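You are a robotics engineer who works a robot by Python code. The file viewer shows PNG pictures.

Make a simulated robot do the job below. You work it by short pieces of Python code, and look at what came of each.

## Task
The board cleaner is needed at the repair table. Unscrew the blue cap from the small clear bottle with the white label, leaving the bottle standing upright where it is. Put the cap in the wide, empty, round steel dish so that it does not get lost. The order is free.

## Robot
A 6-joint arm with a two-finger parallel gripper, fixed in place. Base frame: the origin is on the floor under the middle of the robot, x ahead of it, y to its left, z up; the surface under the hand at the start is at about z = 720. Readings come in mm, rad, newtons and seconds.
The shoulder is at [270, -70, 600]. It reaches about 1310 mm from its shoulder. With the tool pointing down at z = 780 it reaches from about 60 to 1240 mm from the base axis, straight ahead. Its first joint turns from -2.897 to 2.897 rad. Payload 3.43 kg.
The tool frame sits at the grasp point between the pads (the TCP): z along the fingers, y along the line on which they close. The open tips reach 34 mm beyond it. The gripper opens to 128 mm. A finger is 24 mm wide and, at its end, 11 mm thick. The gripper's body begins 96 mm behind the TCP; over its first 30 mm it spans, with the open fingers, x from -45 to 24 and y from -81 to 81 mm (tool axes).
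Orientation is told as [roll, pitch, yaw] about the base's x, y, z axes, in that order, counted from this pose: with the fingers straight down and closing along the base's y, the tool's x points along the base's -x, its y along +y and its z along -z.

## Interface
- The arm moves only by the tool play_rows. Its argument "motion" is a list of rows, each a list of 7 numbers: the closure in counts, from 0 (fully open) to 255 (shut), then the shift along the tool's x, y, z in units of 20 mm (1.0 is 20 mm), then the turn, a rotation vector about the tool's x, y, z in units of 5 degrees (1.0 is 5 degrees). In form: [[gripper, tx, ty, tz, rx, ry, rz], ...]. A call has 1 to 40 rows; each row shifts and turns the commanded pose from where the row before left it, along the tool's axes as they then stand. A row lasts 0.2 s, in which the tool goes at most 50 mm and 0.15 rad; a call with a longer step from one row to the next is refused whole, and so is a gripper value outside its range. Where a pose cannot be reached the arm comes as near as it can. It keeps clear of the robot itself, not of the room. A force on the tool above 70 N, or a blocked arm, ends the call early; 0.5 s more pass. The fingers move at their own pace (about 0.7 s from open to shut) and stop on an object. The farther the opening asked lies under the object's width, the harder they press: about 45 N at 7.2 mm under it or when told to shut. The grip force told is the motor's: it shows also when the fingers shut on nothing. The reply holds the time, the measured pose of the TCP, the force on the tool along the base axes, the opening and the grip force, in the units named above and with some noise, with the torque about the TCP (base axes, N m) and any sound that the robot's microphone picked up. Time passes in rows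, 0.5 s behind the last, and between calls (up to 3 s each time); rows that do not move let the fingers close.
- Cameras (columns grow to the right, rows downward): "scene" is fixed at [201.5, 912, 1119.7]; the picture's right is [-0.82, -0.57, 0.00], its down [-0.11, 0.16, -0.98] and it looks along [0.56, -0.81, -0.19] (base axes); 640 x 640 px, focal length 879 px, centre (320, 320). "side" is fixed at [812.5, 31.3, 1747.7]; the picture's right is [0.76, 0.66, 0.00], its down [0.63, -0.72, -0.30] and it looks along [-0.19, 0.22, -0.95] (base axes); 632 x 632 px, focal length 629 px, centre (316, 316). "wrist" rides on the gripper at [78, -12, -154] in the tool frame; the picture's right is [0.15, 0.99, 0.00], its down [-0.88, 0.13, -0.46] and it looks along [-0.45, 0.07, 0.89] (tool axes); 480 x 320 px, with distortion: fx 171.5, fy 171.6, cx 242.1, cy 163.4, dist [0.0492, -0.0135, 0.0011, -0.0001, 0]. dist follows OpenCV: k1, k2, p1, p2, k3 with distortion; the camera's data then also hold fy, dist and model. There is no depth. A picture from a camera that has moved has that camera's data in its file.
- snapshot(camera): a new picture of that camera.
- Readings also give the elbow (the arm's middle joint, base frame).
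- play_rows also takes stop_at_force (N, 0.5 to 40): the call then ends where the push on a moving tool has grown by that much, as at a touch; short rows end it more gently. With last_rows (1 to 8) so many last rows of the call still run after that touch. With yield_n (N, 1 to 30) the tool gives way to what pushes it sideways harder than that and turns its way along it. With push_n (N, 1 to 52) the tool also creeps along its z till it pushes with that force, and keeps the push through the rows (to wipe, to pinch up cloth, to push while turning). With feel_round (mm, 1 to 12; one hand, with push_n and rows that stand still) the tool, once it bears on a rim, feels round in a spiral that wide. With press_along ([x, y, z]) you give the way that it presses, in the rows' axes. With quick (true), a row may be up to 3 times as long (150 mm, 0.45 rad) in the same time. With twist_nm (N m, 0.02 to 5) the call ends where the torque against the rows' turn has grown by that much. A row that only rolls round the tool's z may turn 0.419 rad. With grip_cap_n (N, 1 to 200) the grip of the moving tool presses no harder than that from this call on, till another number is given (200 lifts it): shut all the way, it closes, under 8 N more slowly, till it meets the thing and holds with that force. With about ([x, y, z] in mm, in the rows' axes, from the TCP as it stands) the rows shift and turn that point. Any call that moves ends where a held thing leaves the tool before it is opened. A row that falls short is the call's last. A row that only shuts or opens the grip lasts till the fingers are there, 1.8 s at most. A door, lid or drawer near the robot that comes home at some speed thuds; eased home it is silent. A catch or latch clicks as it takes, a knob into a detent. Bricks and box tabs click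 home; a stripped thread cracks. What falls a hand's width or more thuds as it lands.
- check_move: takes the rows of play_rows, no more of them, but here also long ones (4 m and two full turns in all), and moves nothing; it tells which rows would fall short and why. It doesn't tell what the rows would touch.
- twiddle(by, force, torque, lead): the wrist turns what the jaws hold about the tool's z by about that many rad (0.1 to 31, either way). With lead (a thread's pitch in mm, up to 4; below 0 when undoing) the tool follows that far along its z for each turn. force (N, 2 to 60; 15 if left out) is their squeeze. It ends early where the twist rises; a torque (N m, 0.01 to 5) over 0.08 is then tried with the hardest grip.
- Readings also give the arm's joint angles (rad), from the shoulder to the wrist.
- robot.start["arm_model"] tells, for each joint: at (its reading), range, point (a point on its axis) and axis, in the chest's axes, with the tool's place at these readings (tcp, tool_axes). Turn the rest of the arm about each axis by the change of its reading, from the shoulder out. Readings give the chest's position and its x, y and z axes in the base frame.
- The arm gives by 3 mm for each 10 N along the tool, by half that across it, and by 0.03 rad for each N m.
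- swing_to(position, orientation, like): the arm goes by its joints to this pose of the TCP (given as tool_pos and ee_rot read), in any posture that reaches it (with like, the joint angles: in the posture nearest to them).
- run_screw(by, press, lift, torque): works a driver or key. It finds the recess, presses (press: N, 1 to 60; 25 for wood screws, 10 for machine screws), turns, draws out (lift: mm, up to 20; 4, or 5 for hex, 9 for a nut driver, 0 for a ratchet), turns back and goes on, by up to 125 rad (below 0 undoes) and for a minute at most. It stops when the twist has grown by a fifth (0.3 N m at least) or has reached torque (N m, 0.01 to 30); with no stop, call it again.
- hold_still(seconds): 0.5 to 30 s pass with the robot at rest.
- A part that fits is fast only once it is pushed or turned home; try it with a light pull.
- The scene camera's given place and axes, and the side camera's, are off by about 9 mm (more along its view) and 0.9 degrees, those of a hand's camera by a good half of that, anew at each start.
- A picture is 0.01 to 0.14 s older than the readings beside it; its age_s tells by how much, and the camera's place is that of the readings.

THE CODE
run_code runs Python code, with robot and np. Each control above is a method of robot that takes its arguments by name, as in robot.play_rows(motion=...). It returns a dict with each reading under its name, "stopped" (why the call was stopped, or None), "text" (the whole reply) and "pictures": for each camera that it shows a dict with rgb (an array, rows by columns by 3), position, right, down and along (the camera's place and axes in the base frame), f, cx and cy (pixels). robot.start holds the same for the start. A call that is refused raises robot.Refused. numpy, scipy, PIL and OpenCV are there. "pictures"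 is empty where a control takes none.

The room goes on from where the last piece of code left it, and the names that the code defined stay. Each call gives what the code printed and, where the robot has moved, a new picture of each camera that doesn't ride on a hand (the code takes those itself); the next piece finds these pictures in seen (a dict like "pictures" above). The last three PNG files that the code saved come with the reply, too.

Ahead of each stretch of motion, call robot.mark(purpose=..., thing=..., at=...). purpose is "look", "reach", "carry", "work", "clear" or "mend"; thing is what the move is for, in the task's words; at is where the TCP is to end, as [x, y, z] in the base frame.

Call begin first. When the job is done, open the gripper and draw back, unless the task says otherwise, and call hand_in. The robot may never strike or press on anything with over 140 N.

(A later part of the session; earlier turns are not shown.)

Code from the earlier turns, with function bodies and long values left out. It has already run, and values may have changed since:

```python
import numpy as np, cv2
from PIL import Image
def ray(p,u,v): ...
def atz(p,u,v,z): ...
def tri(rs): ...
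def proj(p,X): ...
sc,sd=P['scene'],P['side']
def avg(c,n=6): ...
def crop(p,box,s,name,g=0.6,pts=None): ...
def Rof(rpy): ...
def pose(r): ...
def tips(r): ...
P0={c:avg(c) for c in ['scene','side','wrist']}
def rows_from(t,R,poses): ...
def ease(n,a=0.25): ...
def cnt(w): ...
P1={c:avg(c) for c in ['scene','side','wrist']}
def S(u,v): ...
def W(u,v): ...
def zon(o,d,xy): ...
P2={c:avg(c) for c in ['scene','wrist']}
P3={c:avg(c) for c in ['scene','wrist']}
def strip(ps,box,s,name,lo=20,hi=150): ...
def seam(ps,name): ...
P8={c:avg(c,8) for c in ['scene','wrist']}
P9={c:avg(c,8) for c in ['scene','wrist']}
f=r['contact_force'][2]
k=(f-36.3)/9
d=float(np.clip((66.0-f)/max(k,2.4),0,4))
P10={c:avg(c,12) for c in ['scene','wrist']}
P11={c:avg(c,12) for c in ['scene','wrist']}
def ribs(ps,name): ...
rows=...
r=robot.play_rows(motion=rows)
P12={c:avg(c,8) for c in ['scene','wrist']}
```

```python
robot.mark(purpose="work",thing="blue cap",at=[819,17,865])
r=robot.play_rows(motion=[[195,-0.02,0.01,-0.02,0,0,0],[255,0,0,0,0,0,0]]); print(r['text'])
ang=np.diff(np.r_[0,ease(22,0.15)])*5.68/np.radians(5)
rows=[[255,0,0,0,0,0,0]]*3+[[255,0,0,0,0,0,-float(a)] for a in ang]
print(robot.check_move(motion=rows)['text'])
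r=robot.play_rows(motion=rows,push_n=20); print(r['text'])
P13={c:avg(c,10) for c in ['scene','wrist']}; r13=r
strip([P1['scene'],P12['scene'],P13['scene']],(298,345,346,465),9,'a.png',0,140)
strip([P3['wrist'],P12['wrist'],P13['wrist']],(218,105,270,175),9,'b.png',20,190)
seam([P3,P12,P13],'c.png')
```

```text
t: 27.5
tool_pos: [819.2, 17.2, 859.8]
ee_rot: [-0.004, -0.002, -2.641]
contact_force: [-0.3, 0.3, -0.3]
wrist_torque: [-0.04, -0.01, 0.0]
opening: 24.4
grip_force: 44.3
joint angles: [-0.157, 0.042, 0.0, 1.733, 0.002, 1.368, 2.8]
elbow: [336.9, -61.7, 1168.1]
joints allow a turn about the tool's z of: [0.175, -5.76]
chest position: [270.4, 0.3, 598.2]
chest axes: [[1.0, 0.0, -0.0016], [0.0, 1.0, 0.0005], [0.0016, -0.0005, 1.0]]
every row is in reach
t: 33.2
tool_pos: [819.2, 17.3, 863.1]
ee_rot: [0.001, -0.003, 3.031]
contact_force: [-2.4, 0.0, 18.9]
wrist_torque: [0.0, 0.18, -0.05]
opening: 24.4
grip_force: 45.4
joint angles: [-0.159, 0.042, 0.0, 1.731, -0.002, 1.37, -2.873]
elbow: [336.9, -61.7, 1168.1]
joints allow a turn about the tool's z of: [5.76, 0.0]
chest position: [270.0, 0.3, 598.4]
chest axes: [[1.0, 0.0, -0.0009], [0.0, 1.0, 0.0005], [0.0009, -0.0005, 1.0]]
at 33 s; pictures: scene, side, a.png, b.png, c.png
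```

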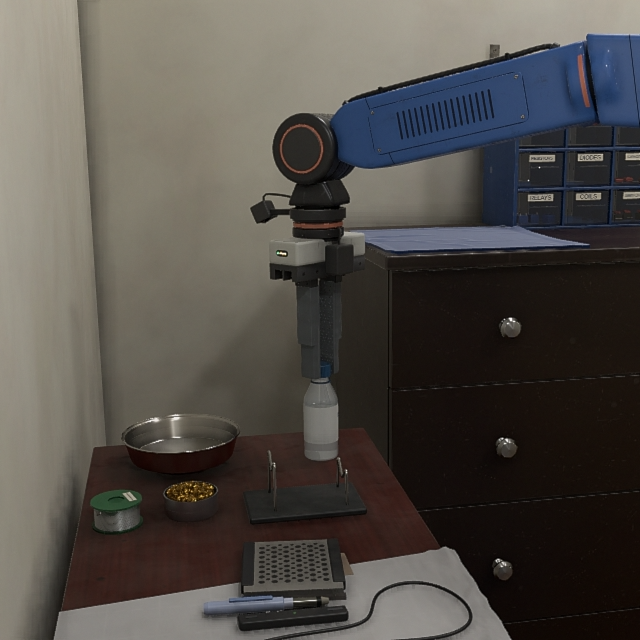

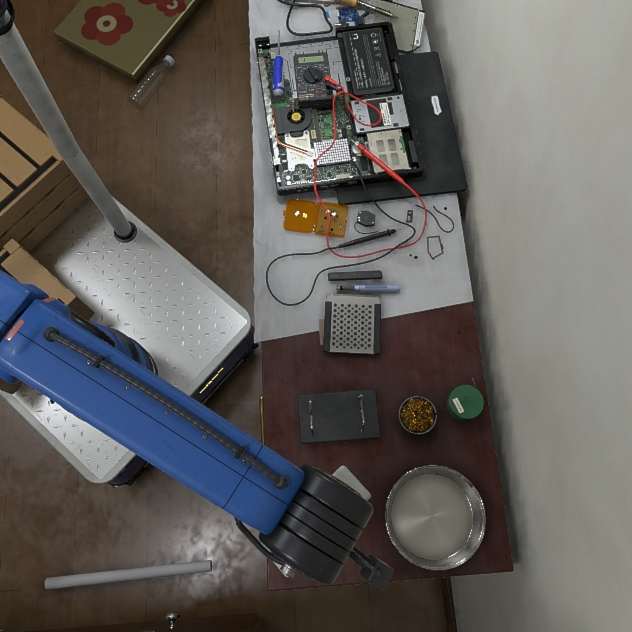

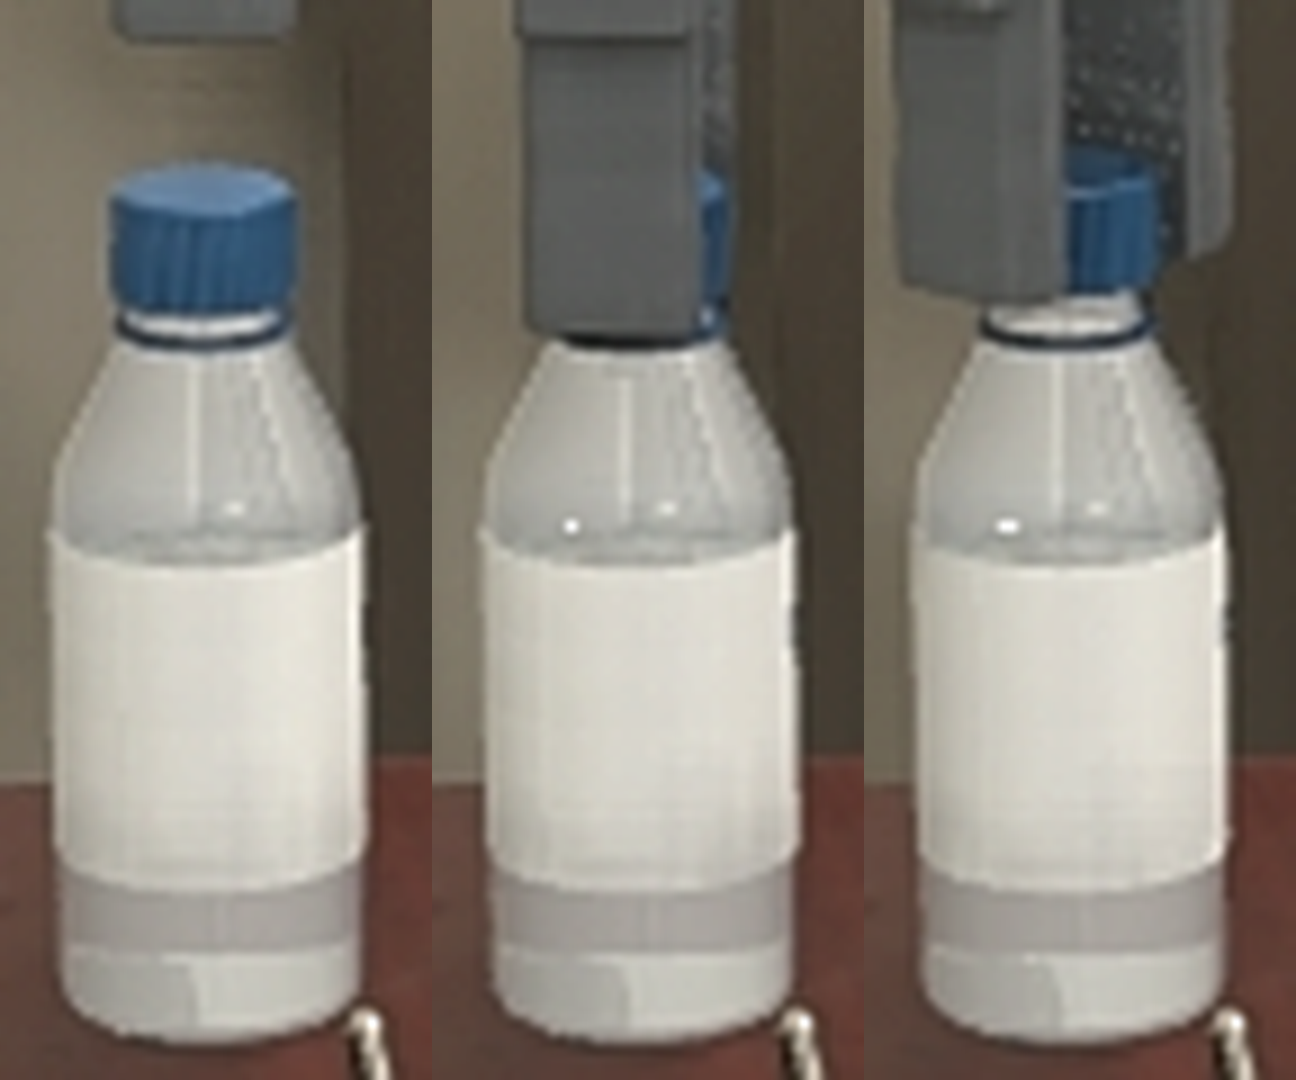

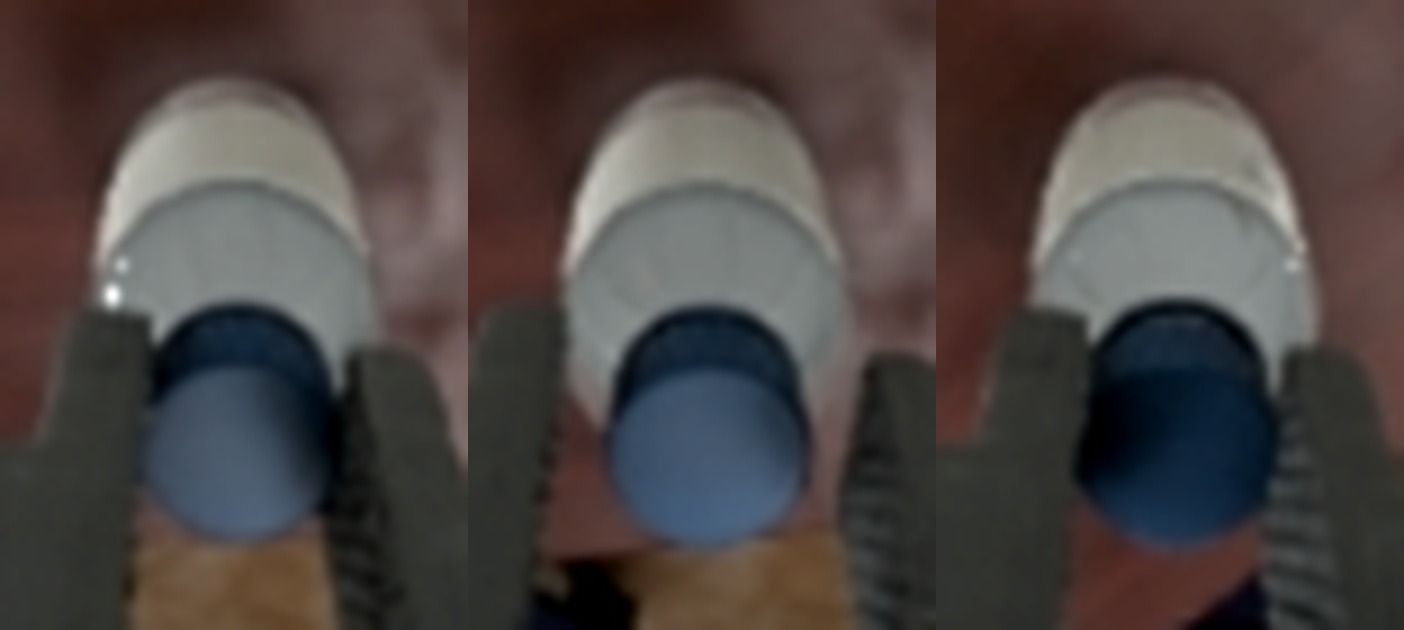

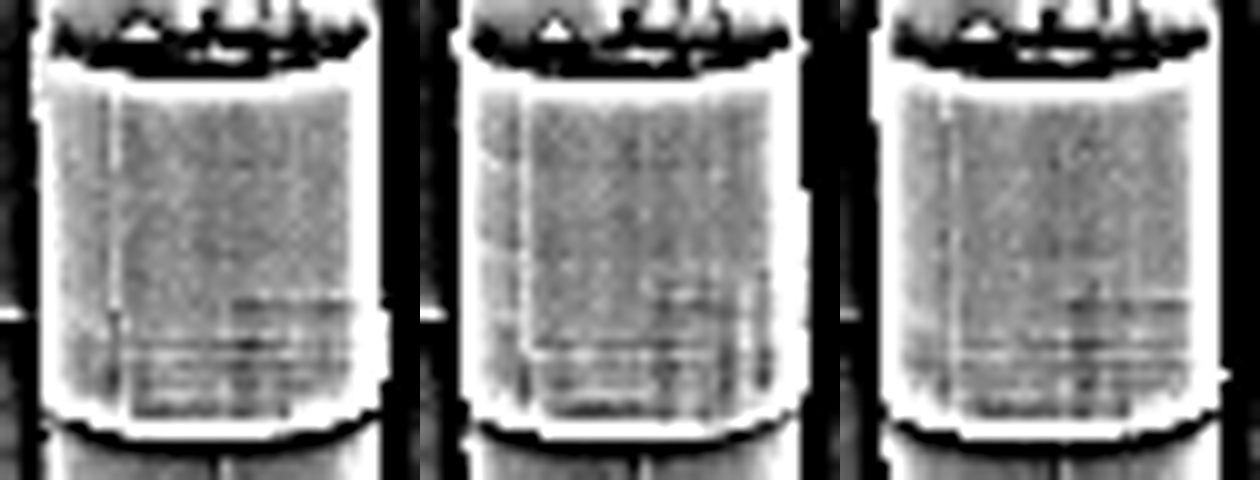

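```python
robot.mark(purpose="work",thing="blue cap",at=[819,17,869])
r=robot.play_rows(motion=[[255,0,0,-d/20,0,0,0] for d in (3,4,3.5,2.5)]+[[255,0,0,0,0,0,0]]*2); print(r['text'])
P14={c:avg(c,8) for c in ['scene','wrist']}; r14=r
strip([P1['scene'],P13['scene'],P14['scene']],(298,345,346,465),9,'a.png',0,140)
```

```text
t: 34.4
tool_pos: [819.3, 17.2, 868.3]
ee_rot: [0.001, 0.0, 3.033]
contact_force: [-0.4, -0.3, 0.2]
mean force: [-0.11, -0.52, -0.08]
wrist_torque: [0.0, -0.01, 0.02]
opening: 24.4
grip_force: 45.0
joint angles: [-0.159, 0.04, 0.0, 1.723, -0.002, 1.379, -2.873]
elbow: [334.7, -56.8, 1169.1]
joints allow a turn about the tool's z of: [5.76, 0.0]
chest position: [270.4, 0.3, 598.2]
chest axes: [[1.0, 0.0, -0.0016], [0.0, 1.0, 0.0005], [0.0016, -0.0005, 1.0]]
at 34 s; pictures: scene, side, a.png
```

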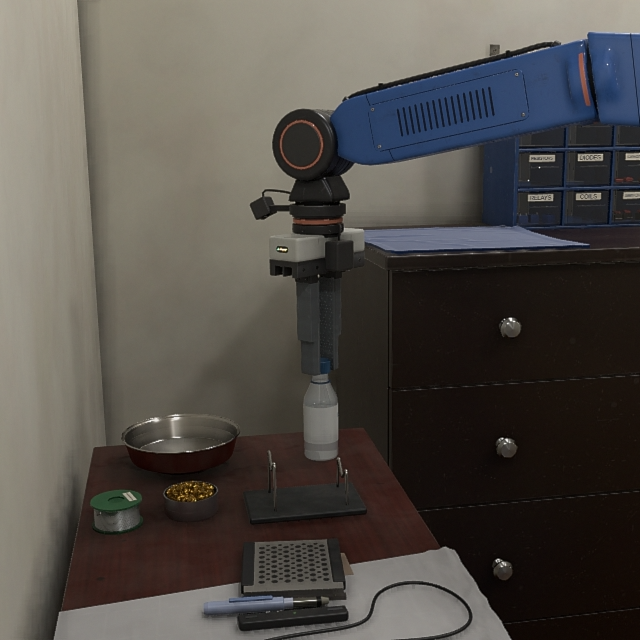

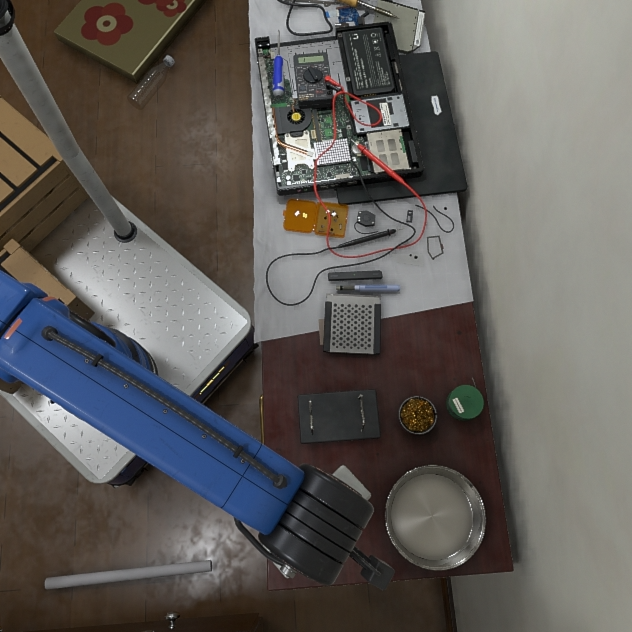

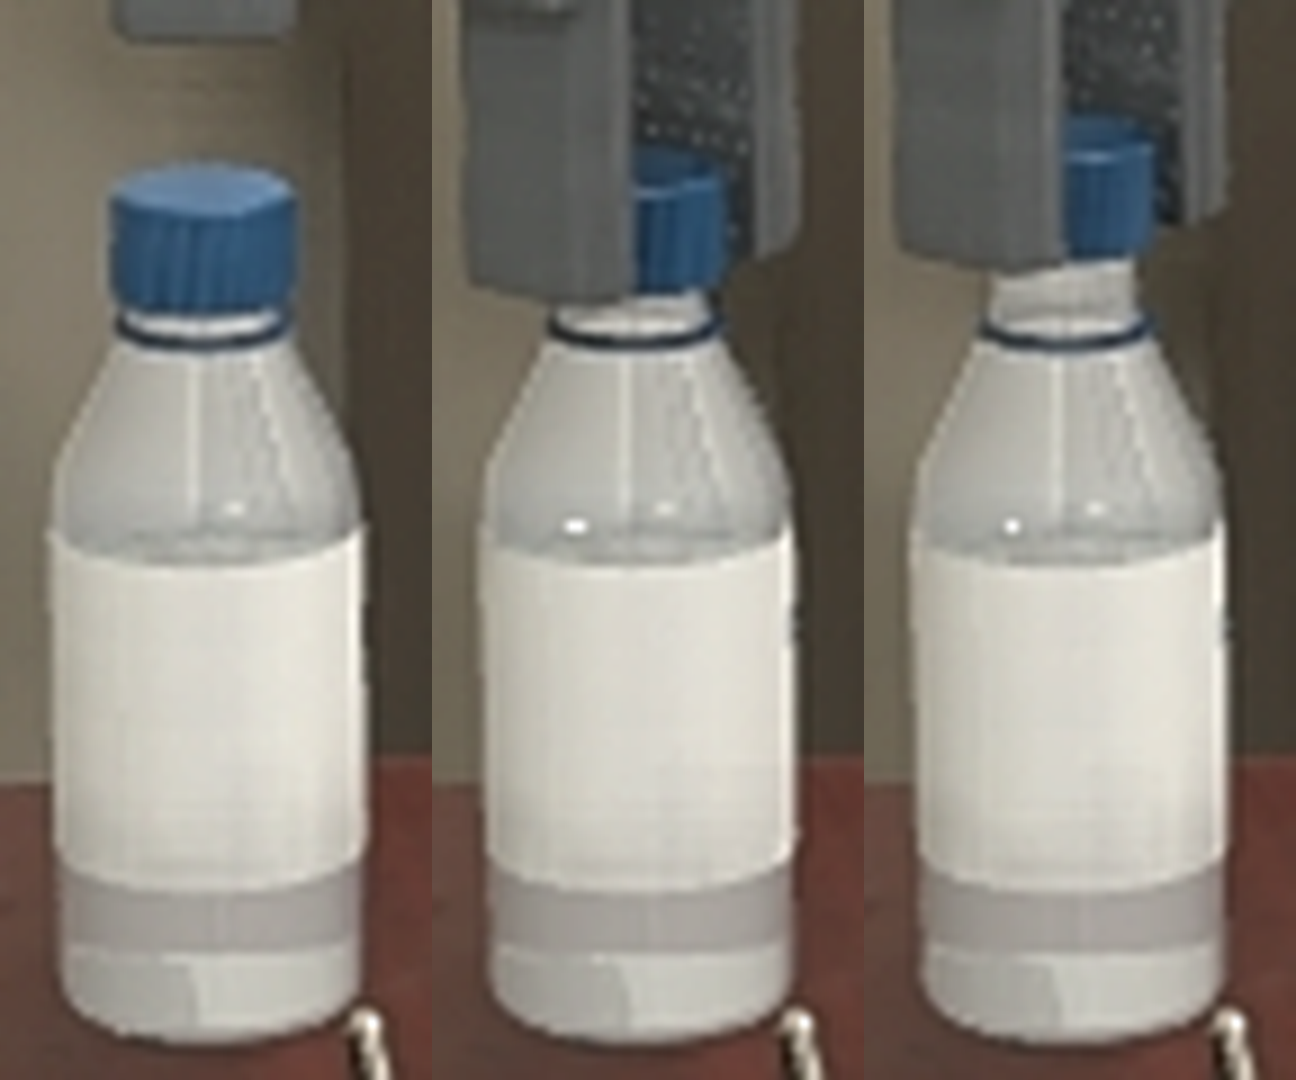

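```python
# side camera corrected on the cap's known place
off=np.array([260+223/4-.5,370+591/4-.5])-proj(sd,[[818.5,17.3,840]])[0]; print(off)
def SD(u,v): return ray(sd,u-off[0],v-off[1])
offs=np.array([320.1,365.6])-proj(sc,[[818.5,17.3,840]])[0]; print(offs)
def SC(u,v): return ray(sc,u-offs[0],v-offs[1])
D,e=tri([SC(180.5,432.5),SD(260+703/4-.5,370+590/4-.5)]); print('rim centre',D,e)
print('back corner',tri([SC(93.5,447),SD(260+1014/4-.5,370+803/4-.5)]))
th=np.linspace(0,2*np.pi,48,endpoint=False)
rim=np.stack([D[0]+78*np.cos(th),D[1]+78*np.sin(th),D[2]+0*th],1)
crop(P1['wrist'],(140,0,400,170),4,'a.png',0.7,proj(P1['wrist'],rim)+[1.5,-.5])
crop(P14['wrist'],(0,0,480,320),2,'b.png',0.7,proj(P14['wrist'],rim)+[1.5,-.5])
for uv in((320,8),(385,3)):
    X=atz(P1['wrist'],*uv,0); print('skirting',X,(X[:2]-D[:2])@[.707,.707])
X=atz(sd,451-off[0],600-off[1],70); print('skirting',X,(X[:2]-D[:2])@[.707,.707])
```

```text
[ 2.631 -5.468]
[-0.591 -5.936]
rim centre [954.304 133.678 757.042] [np.float64(0.31144554000068125), np.float64(0.3114455400006315)]
back corner (array([1096.973,  154.391,  714.855]), [np.float64(0.5904447534515941), np.float64(0.5904447534518401)])
skirting [1318.531  -11.175    0.   ] 155.0976272862744
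skirting [1526.598 -216.099    0.   ] 157.31965500703006
skirting [1200.338   77.651   70.   ] 134.33494712425622
at 34 s; pictures: a.png, b.png
```

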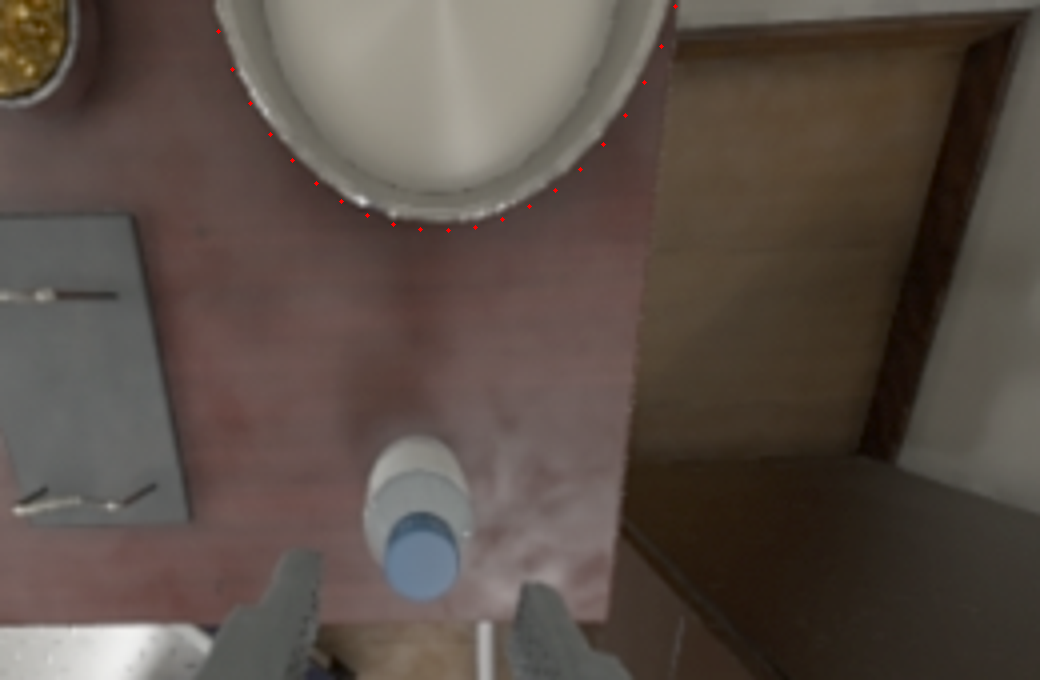

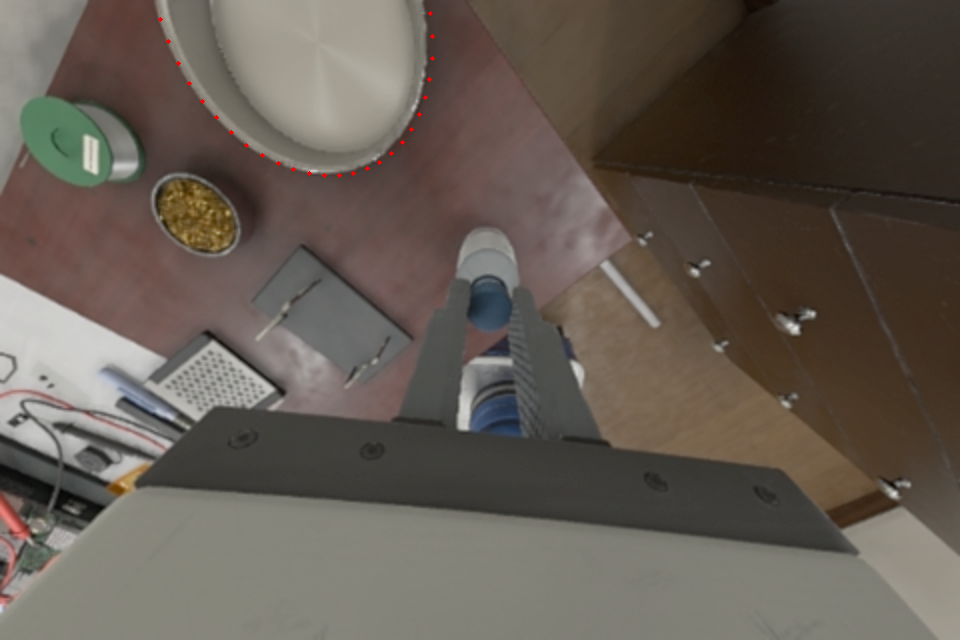

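```python
t,R=pose(r14)
goal=np.array([948,128,774.])
robot.mark(purpose="carry",thing="blue cap",at=[948,128,759])
a=t+[0,0,14]
C=[a,a+[0,0,55],np.array([goal[0],goal[1],930.]),goal]
u=np.linspace(0,1,200)[:,None]
B=(1-u)**3*C[0]+3*u*(1-u)**2*C[1]+3*u*u*(1-u)*C[2]+u**3*C[3]
L=np.r_[0,np.cumsum(np.linalg.norm(np.diff(B,axis=0),axis=1))]
v=np.array([11,15,20,26,30,32,32,30,26,20,14,8.]); s=np.cumsum(v)/v.sum()*L[-1]
pts=[t+[0,0,5],a]+[np.array([np.interp(x,L,B[:,i]) for i in range(3)]) for x in s]
print(np.round(pts))
rows=rows_from(t,R,[(p,R,255) for p in pts])
r=robot.play_rows(motion=rows); print(r['text'])
if r['stopped'] is None:
    r=robot.play_rows(motion=[[255,0,0,d/20,0,0,0] for d in (4,3,2,2,2,2,2,2)],stop_at_force=2.0); print(r['text'])
P15={c:avg(c,4) for c in ['scene','wrist']}; r15=r
crop(P15['wrist'],(120,40,360,240),4,'a.png',0.8)
crop(P15['scene'],(110,340,350,490),5,'b.png',0.7)
```

```text
[[819.  17. 873.]
 [819.  17. 882.]
 [821.  19. 893.]
 [829.  26. 904.]
 [843.  38. 912.]
 [863.  55. 913.]
 [886.  75. 906.]
 [908.  94. 891.]
 [926. 109. 868.]
 [938. 119. 842.]
 [944. 125. 817.]
 [947. 127. 796.]
 [948. 128. 782.]
 [948. 128. 774.]]
t: 37.6
tool_pos: [947.6, 128.8, 774.1]
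ee_rot: [0.001, 0.0, 3.033]
contact_force: [0.2, -0.1, -1.5]
wrist_torque: [0.0, -0.01, -0.04]
opening: 24.4
grip_force: 44.9
joint angles: [-0.286, 0.325, 0.0, 1.543, -0.002, 1.272, -2.747]
elbow: [487.3, -6.5, 1129.5]
joints allow a turn about the tool's z of: [5.76, -0.175]
chest position: [270.6, 0.6, 598.1]
chest axes: [[1.0, 0.0, -0.0019], [0.0, 1.0, 0.0001], [0.0019, -0.0001, 1.0]]
t: 38.8
tool_pos: [947.3, 128.8, 768.4]
ee_rot: [0.001, 0.0, 3.033]
contact_force: [0.1, -0.1, -0.5]
wrist_torque: [0.01, 0.01, 0.02]
opening: 24.4
grip_force: 44.9
joint angles: [-0.286, 0.326, 0.0, 1.552, -0.002, 1.262, -2.745]
elbow: [489.5, -6.4, 1128.3]
joints allow a turn about the tool's z of: [5.76, -0.175]
chest position: [270.5, 0.5, 598.1]
chest axes: [[1.0, 0.0, -0.0019], [0.0, 1.0, 0.0001], [0.0019, -0.0001, 1.0]]
stopped in row 4: the force on the tool changed by as much as was asked; the commanded pose now lies on the row's line, as far along as the tool got
at 39 s; pictures: scene, side, a.png, b.png
```

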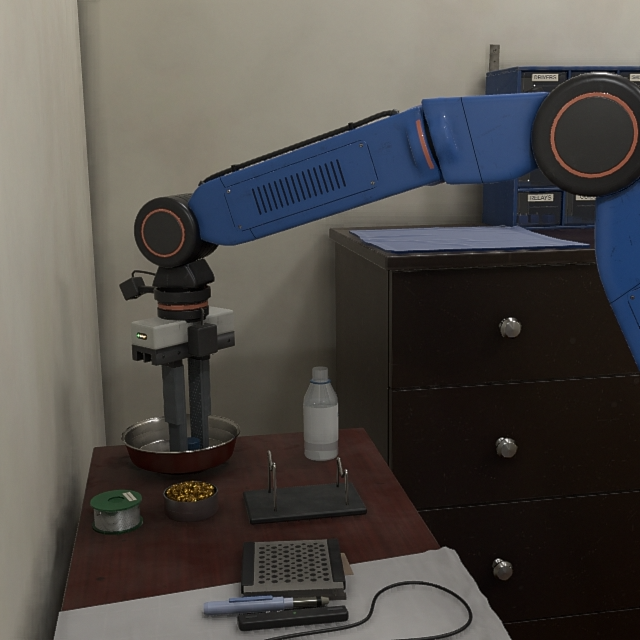

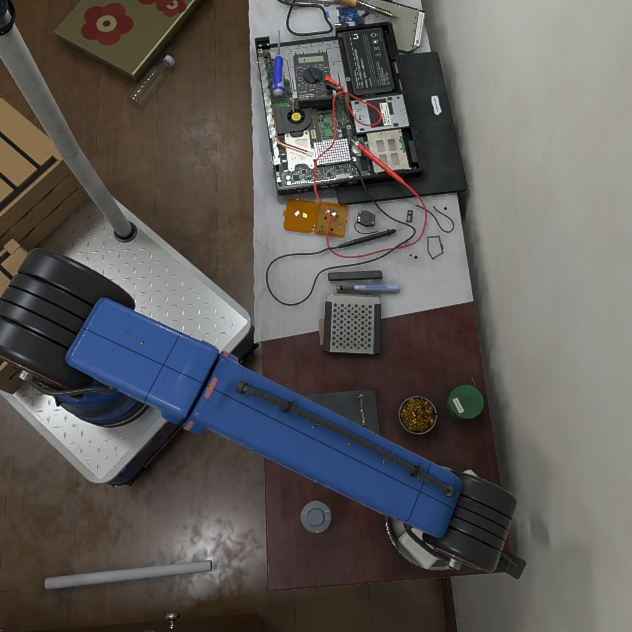

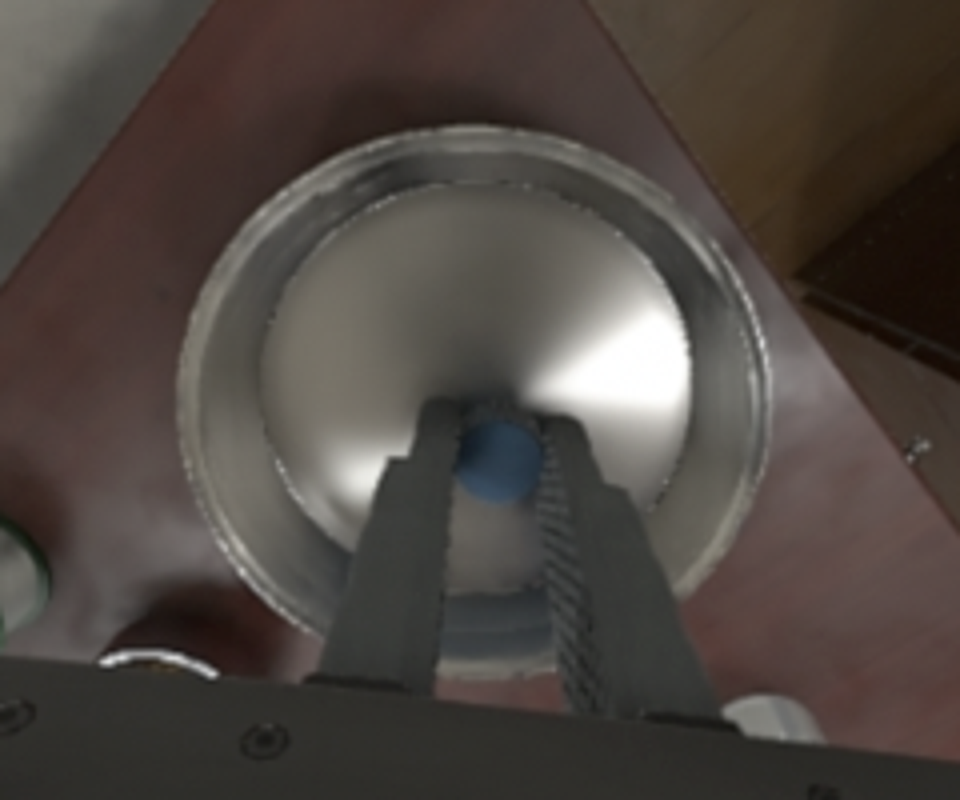

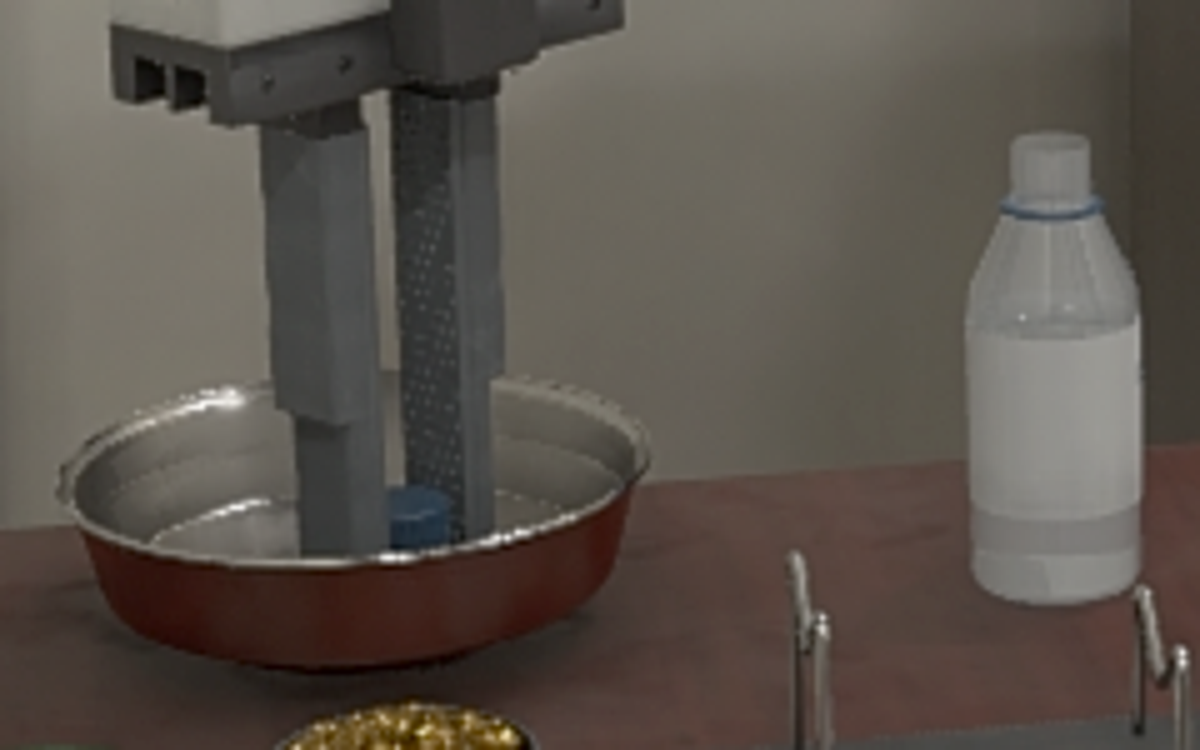

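```python
dv=D[:2]-sc['position'][:2]; dv/=np.linalg.norm(dv)
print('floor far edge',zon(*SC(182,437.5),D[:2]+62.5*dv))
w=P15['wrist']
for z in (722,726,730,734):
    q=[atz(w,120+u/4-.5-1.9,40+v/4-.5,z) for u,v in((262,370),(692,385),(480,182),(490,592))]
    print(z,np.linalg.norm(q[0]-q[1]),np.linalg.norm(q[2]-q[3]),(q[2]+q[3])/2)
o,d=SD(260+524/4-.5,370+587/4-.5);o2,d2=SD(260+852/4-.5,370+587/4-.5)
print(np.linalg.norm(d*(728-o[2])/d[2]-d2*(728-o[2])/d2[2]))
print(tri([SD(260+688/4-.5,370+585/4-.5),ray(P14['wrist'],318/2-.5-1.9,48/2-.5)]))
```

```text
floor far edge [996.239  87.292 728.9  ]
722 128.20786978366584 130.41684148557624 [951.219 132.899 722.   ]
726 125.63341456712638 127.7980294075526 [952.719 132.889 726.   ]
730 123.0589593505869 125.17921732952897 [954.218 132.879 730.   ]
734 120.4845041340474 122.56040525150532 [955.718 132.869 734.   ]
126.36550931662399
(array([951.788, 134.375, 731.176]), [np.float64(0.994558040832369), np.float64(0.9945580408325205)])
at 39 s; pictures: none, as the robot has not moved
```

```python
robot.mark(purpose="carry",thing="blue cap",at=[948,128,764])
r=robot.play_rows(motion=[[255,0,0,d/20,0,0,0] for d in (2,2,2,2,2,2)],stop_at_force=3.5); print(r['text'])
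r16=r
```

```text
t: 39.9
tool_pos: [947.7, 129.2, 768.3]
ee_rot: [0.001, 0.0, 3.033]
contact_force: [-0.2, -0.2, 0.6]
wrist_torque: [-0.02, 0.02, 0.0]
opening: 24.4
grip_force: 44.7
joint angles: [-0.286, 0.328, 0.0, 1.55, -0.002, 1.262, -2.745]
elbow: [489.5, -6.4, 1128.3]
joints allow a turn about the tool's z of: [5.76, -0.175]
chest position: [270.5, 0.5, 598.1]
chest axes: [[1.0, 0.0, -0.0019], [0.0, 1.0, 0.0001], [0.0019, -0.0001, 1.0]]
stopped in row 3: the force on the tool changed by as much as was asked; the commanded pose now lies on the row's line, as far along as the tool got
at 40 s; pictures: scene, side
```

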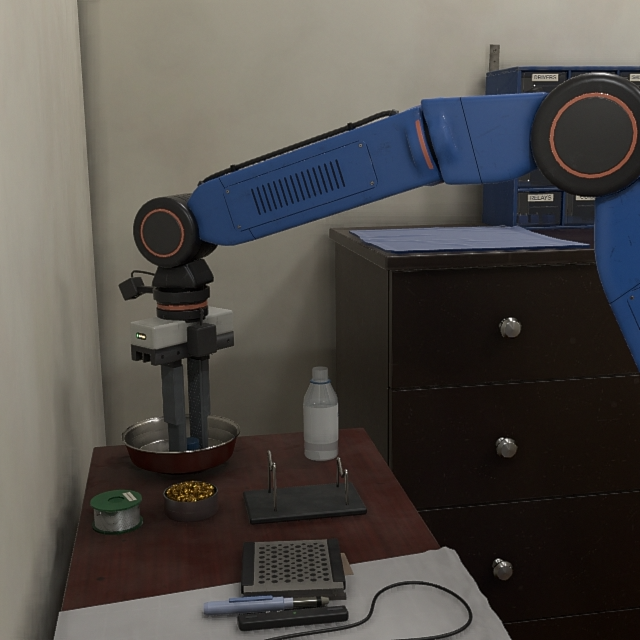

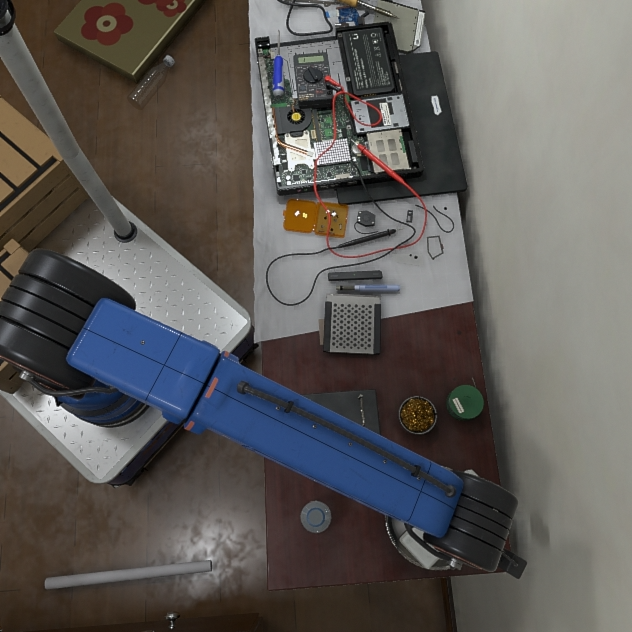

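```python
t,R=pose(r16)
goal=np.array([880,125,950.])
robot.mark(purpose="clear",thing="blue cap",at=list(goal))
poses=[(t,R,170)]
for s in ease(9,0.35):
    k=max(0,(s-0.3)/0.7)
    p=t+(goal-t)*[k**1.5,k**1.5,s]
    poses.append((p,R,round(170*(1-k))))
r=robot.play_rows(motion=rows_from(t,R,poses)); print(r['text'])
P17={c:avg(c,8) for c in ['scene','wrist','side']}
crop(P17['wrist'],(100,0,400,240),3,'a.png',0.8)
strip([P0['scene'],P17['scene']],(80,340,380,545),3,'b.png',0,140)
seam([P1,P17],'c.png')
```

```text
t: 42.8
tool_pos: [879.9, 122.3, 949.5]
ee_rot: [0.0, 0.006, 3.033]
contact_force: [0.4, 0.3, 0.3]
wrist_torque: [-0.02, -0.01, 0.01]
opening: 127.5
grip_force: 0.0
joint angles: [-0.311, 0.185, 0.0, 1.379, -0.002, 1.573, -2.721]
elbow: [409.8, -23.0, 1153.9]
joints allow a turn about the tool's z of: [5.585, -0.175]
chest position: [270.5, 0.5, 598.1]
chest axes: [[1.0, 0.0, -0.0017], [0.0, 1.0, 0.0002], [0.0017, -0.0002, 1.0]]
at 43 s; pictures: scene, side, a.png, b.png, c.png
```

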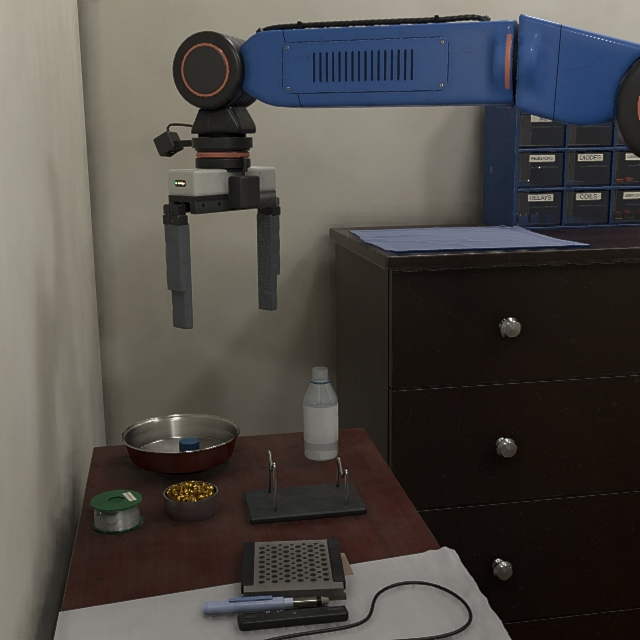

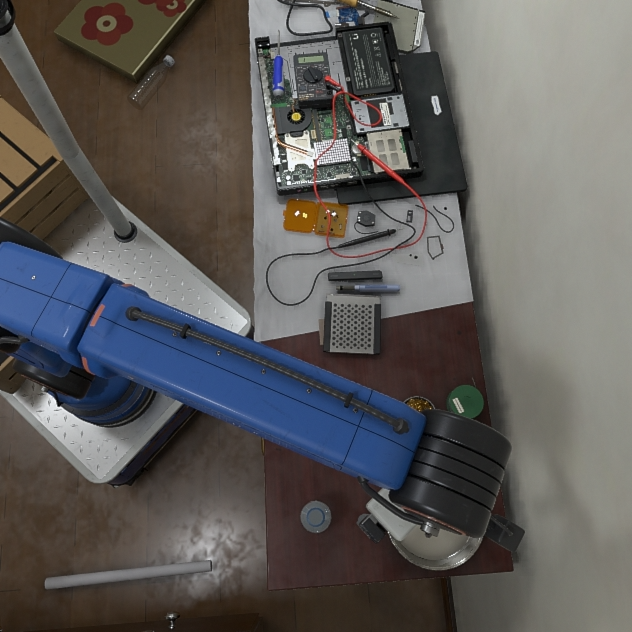

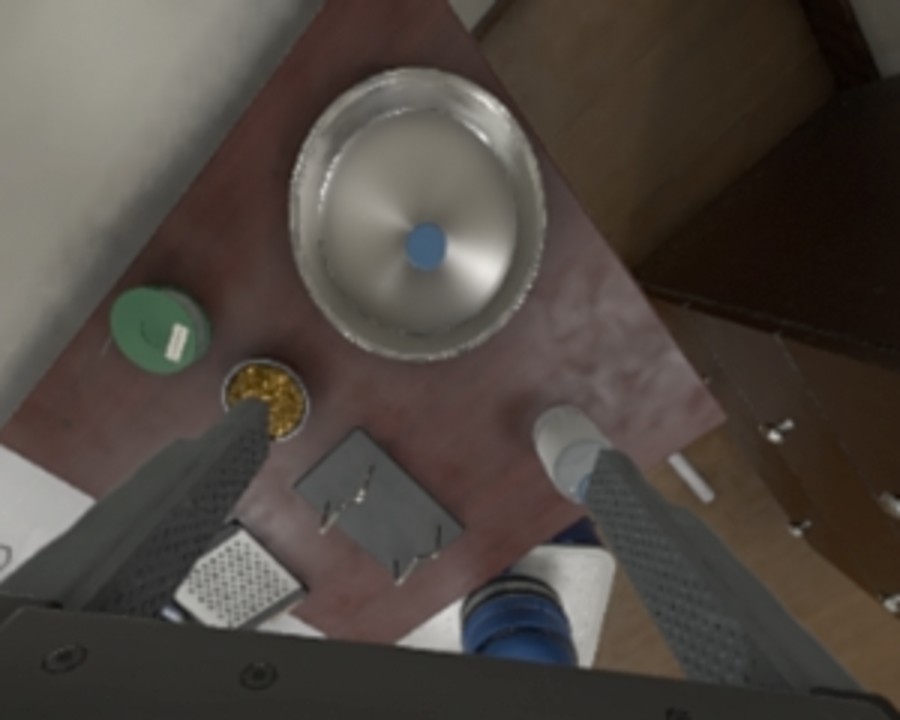

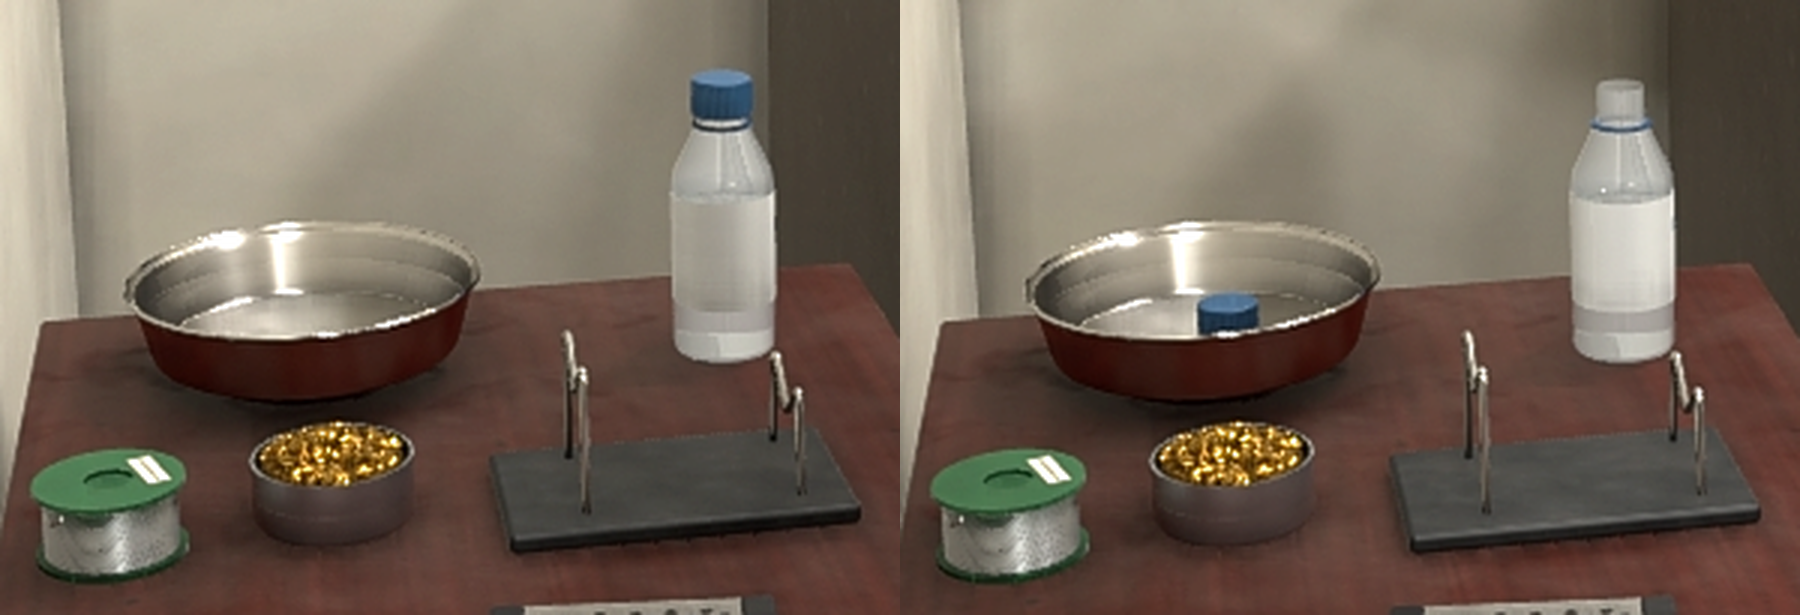

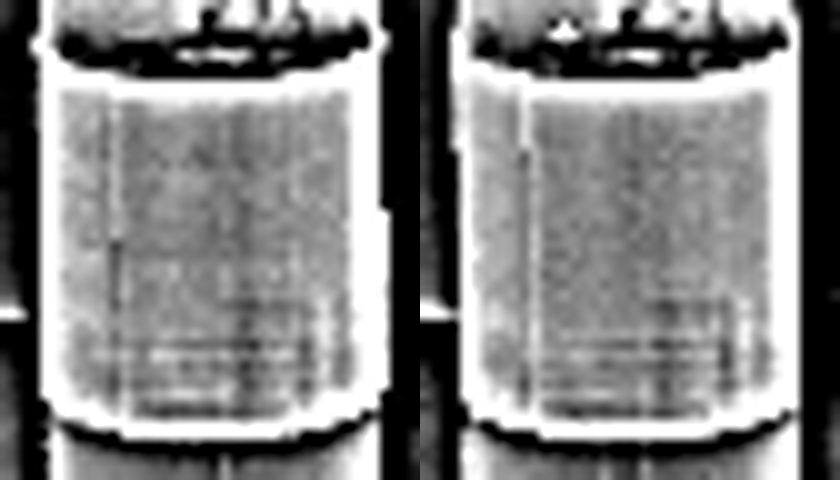

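Request:
hand_in()

```text
Handed in.
```

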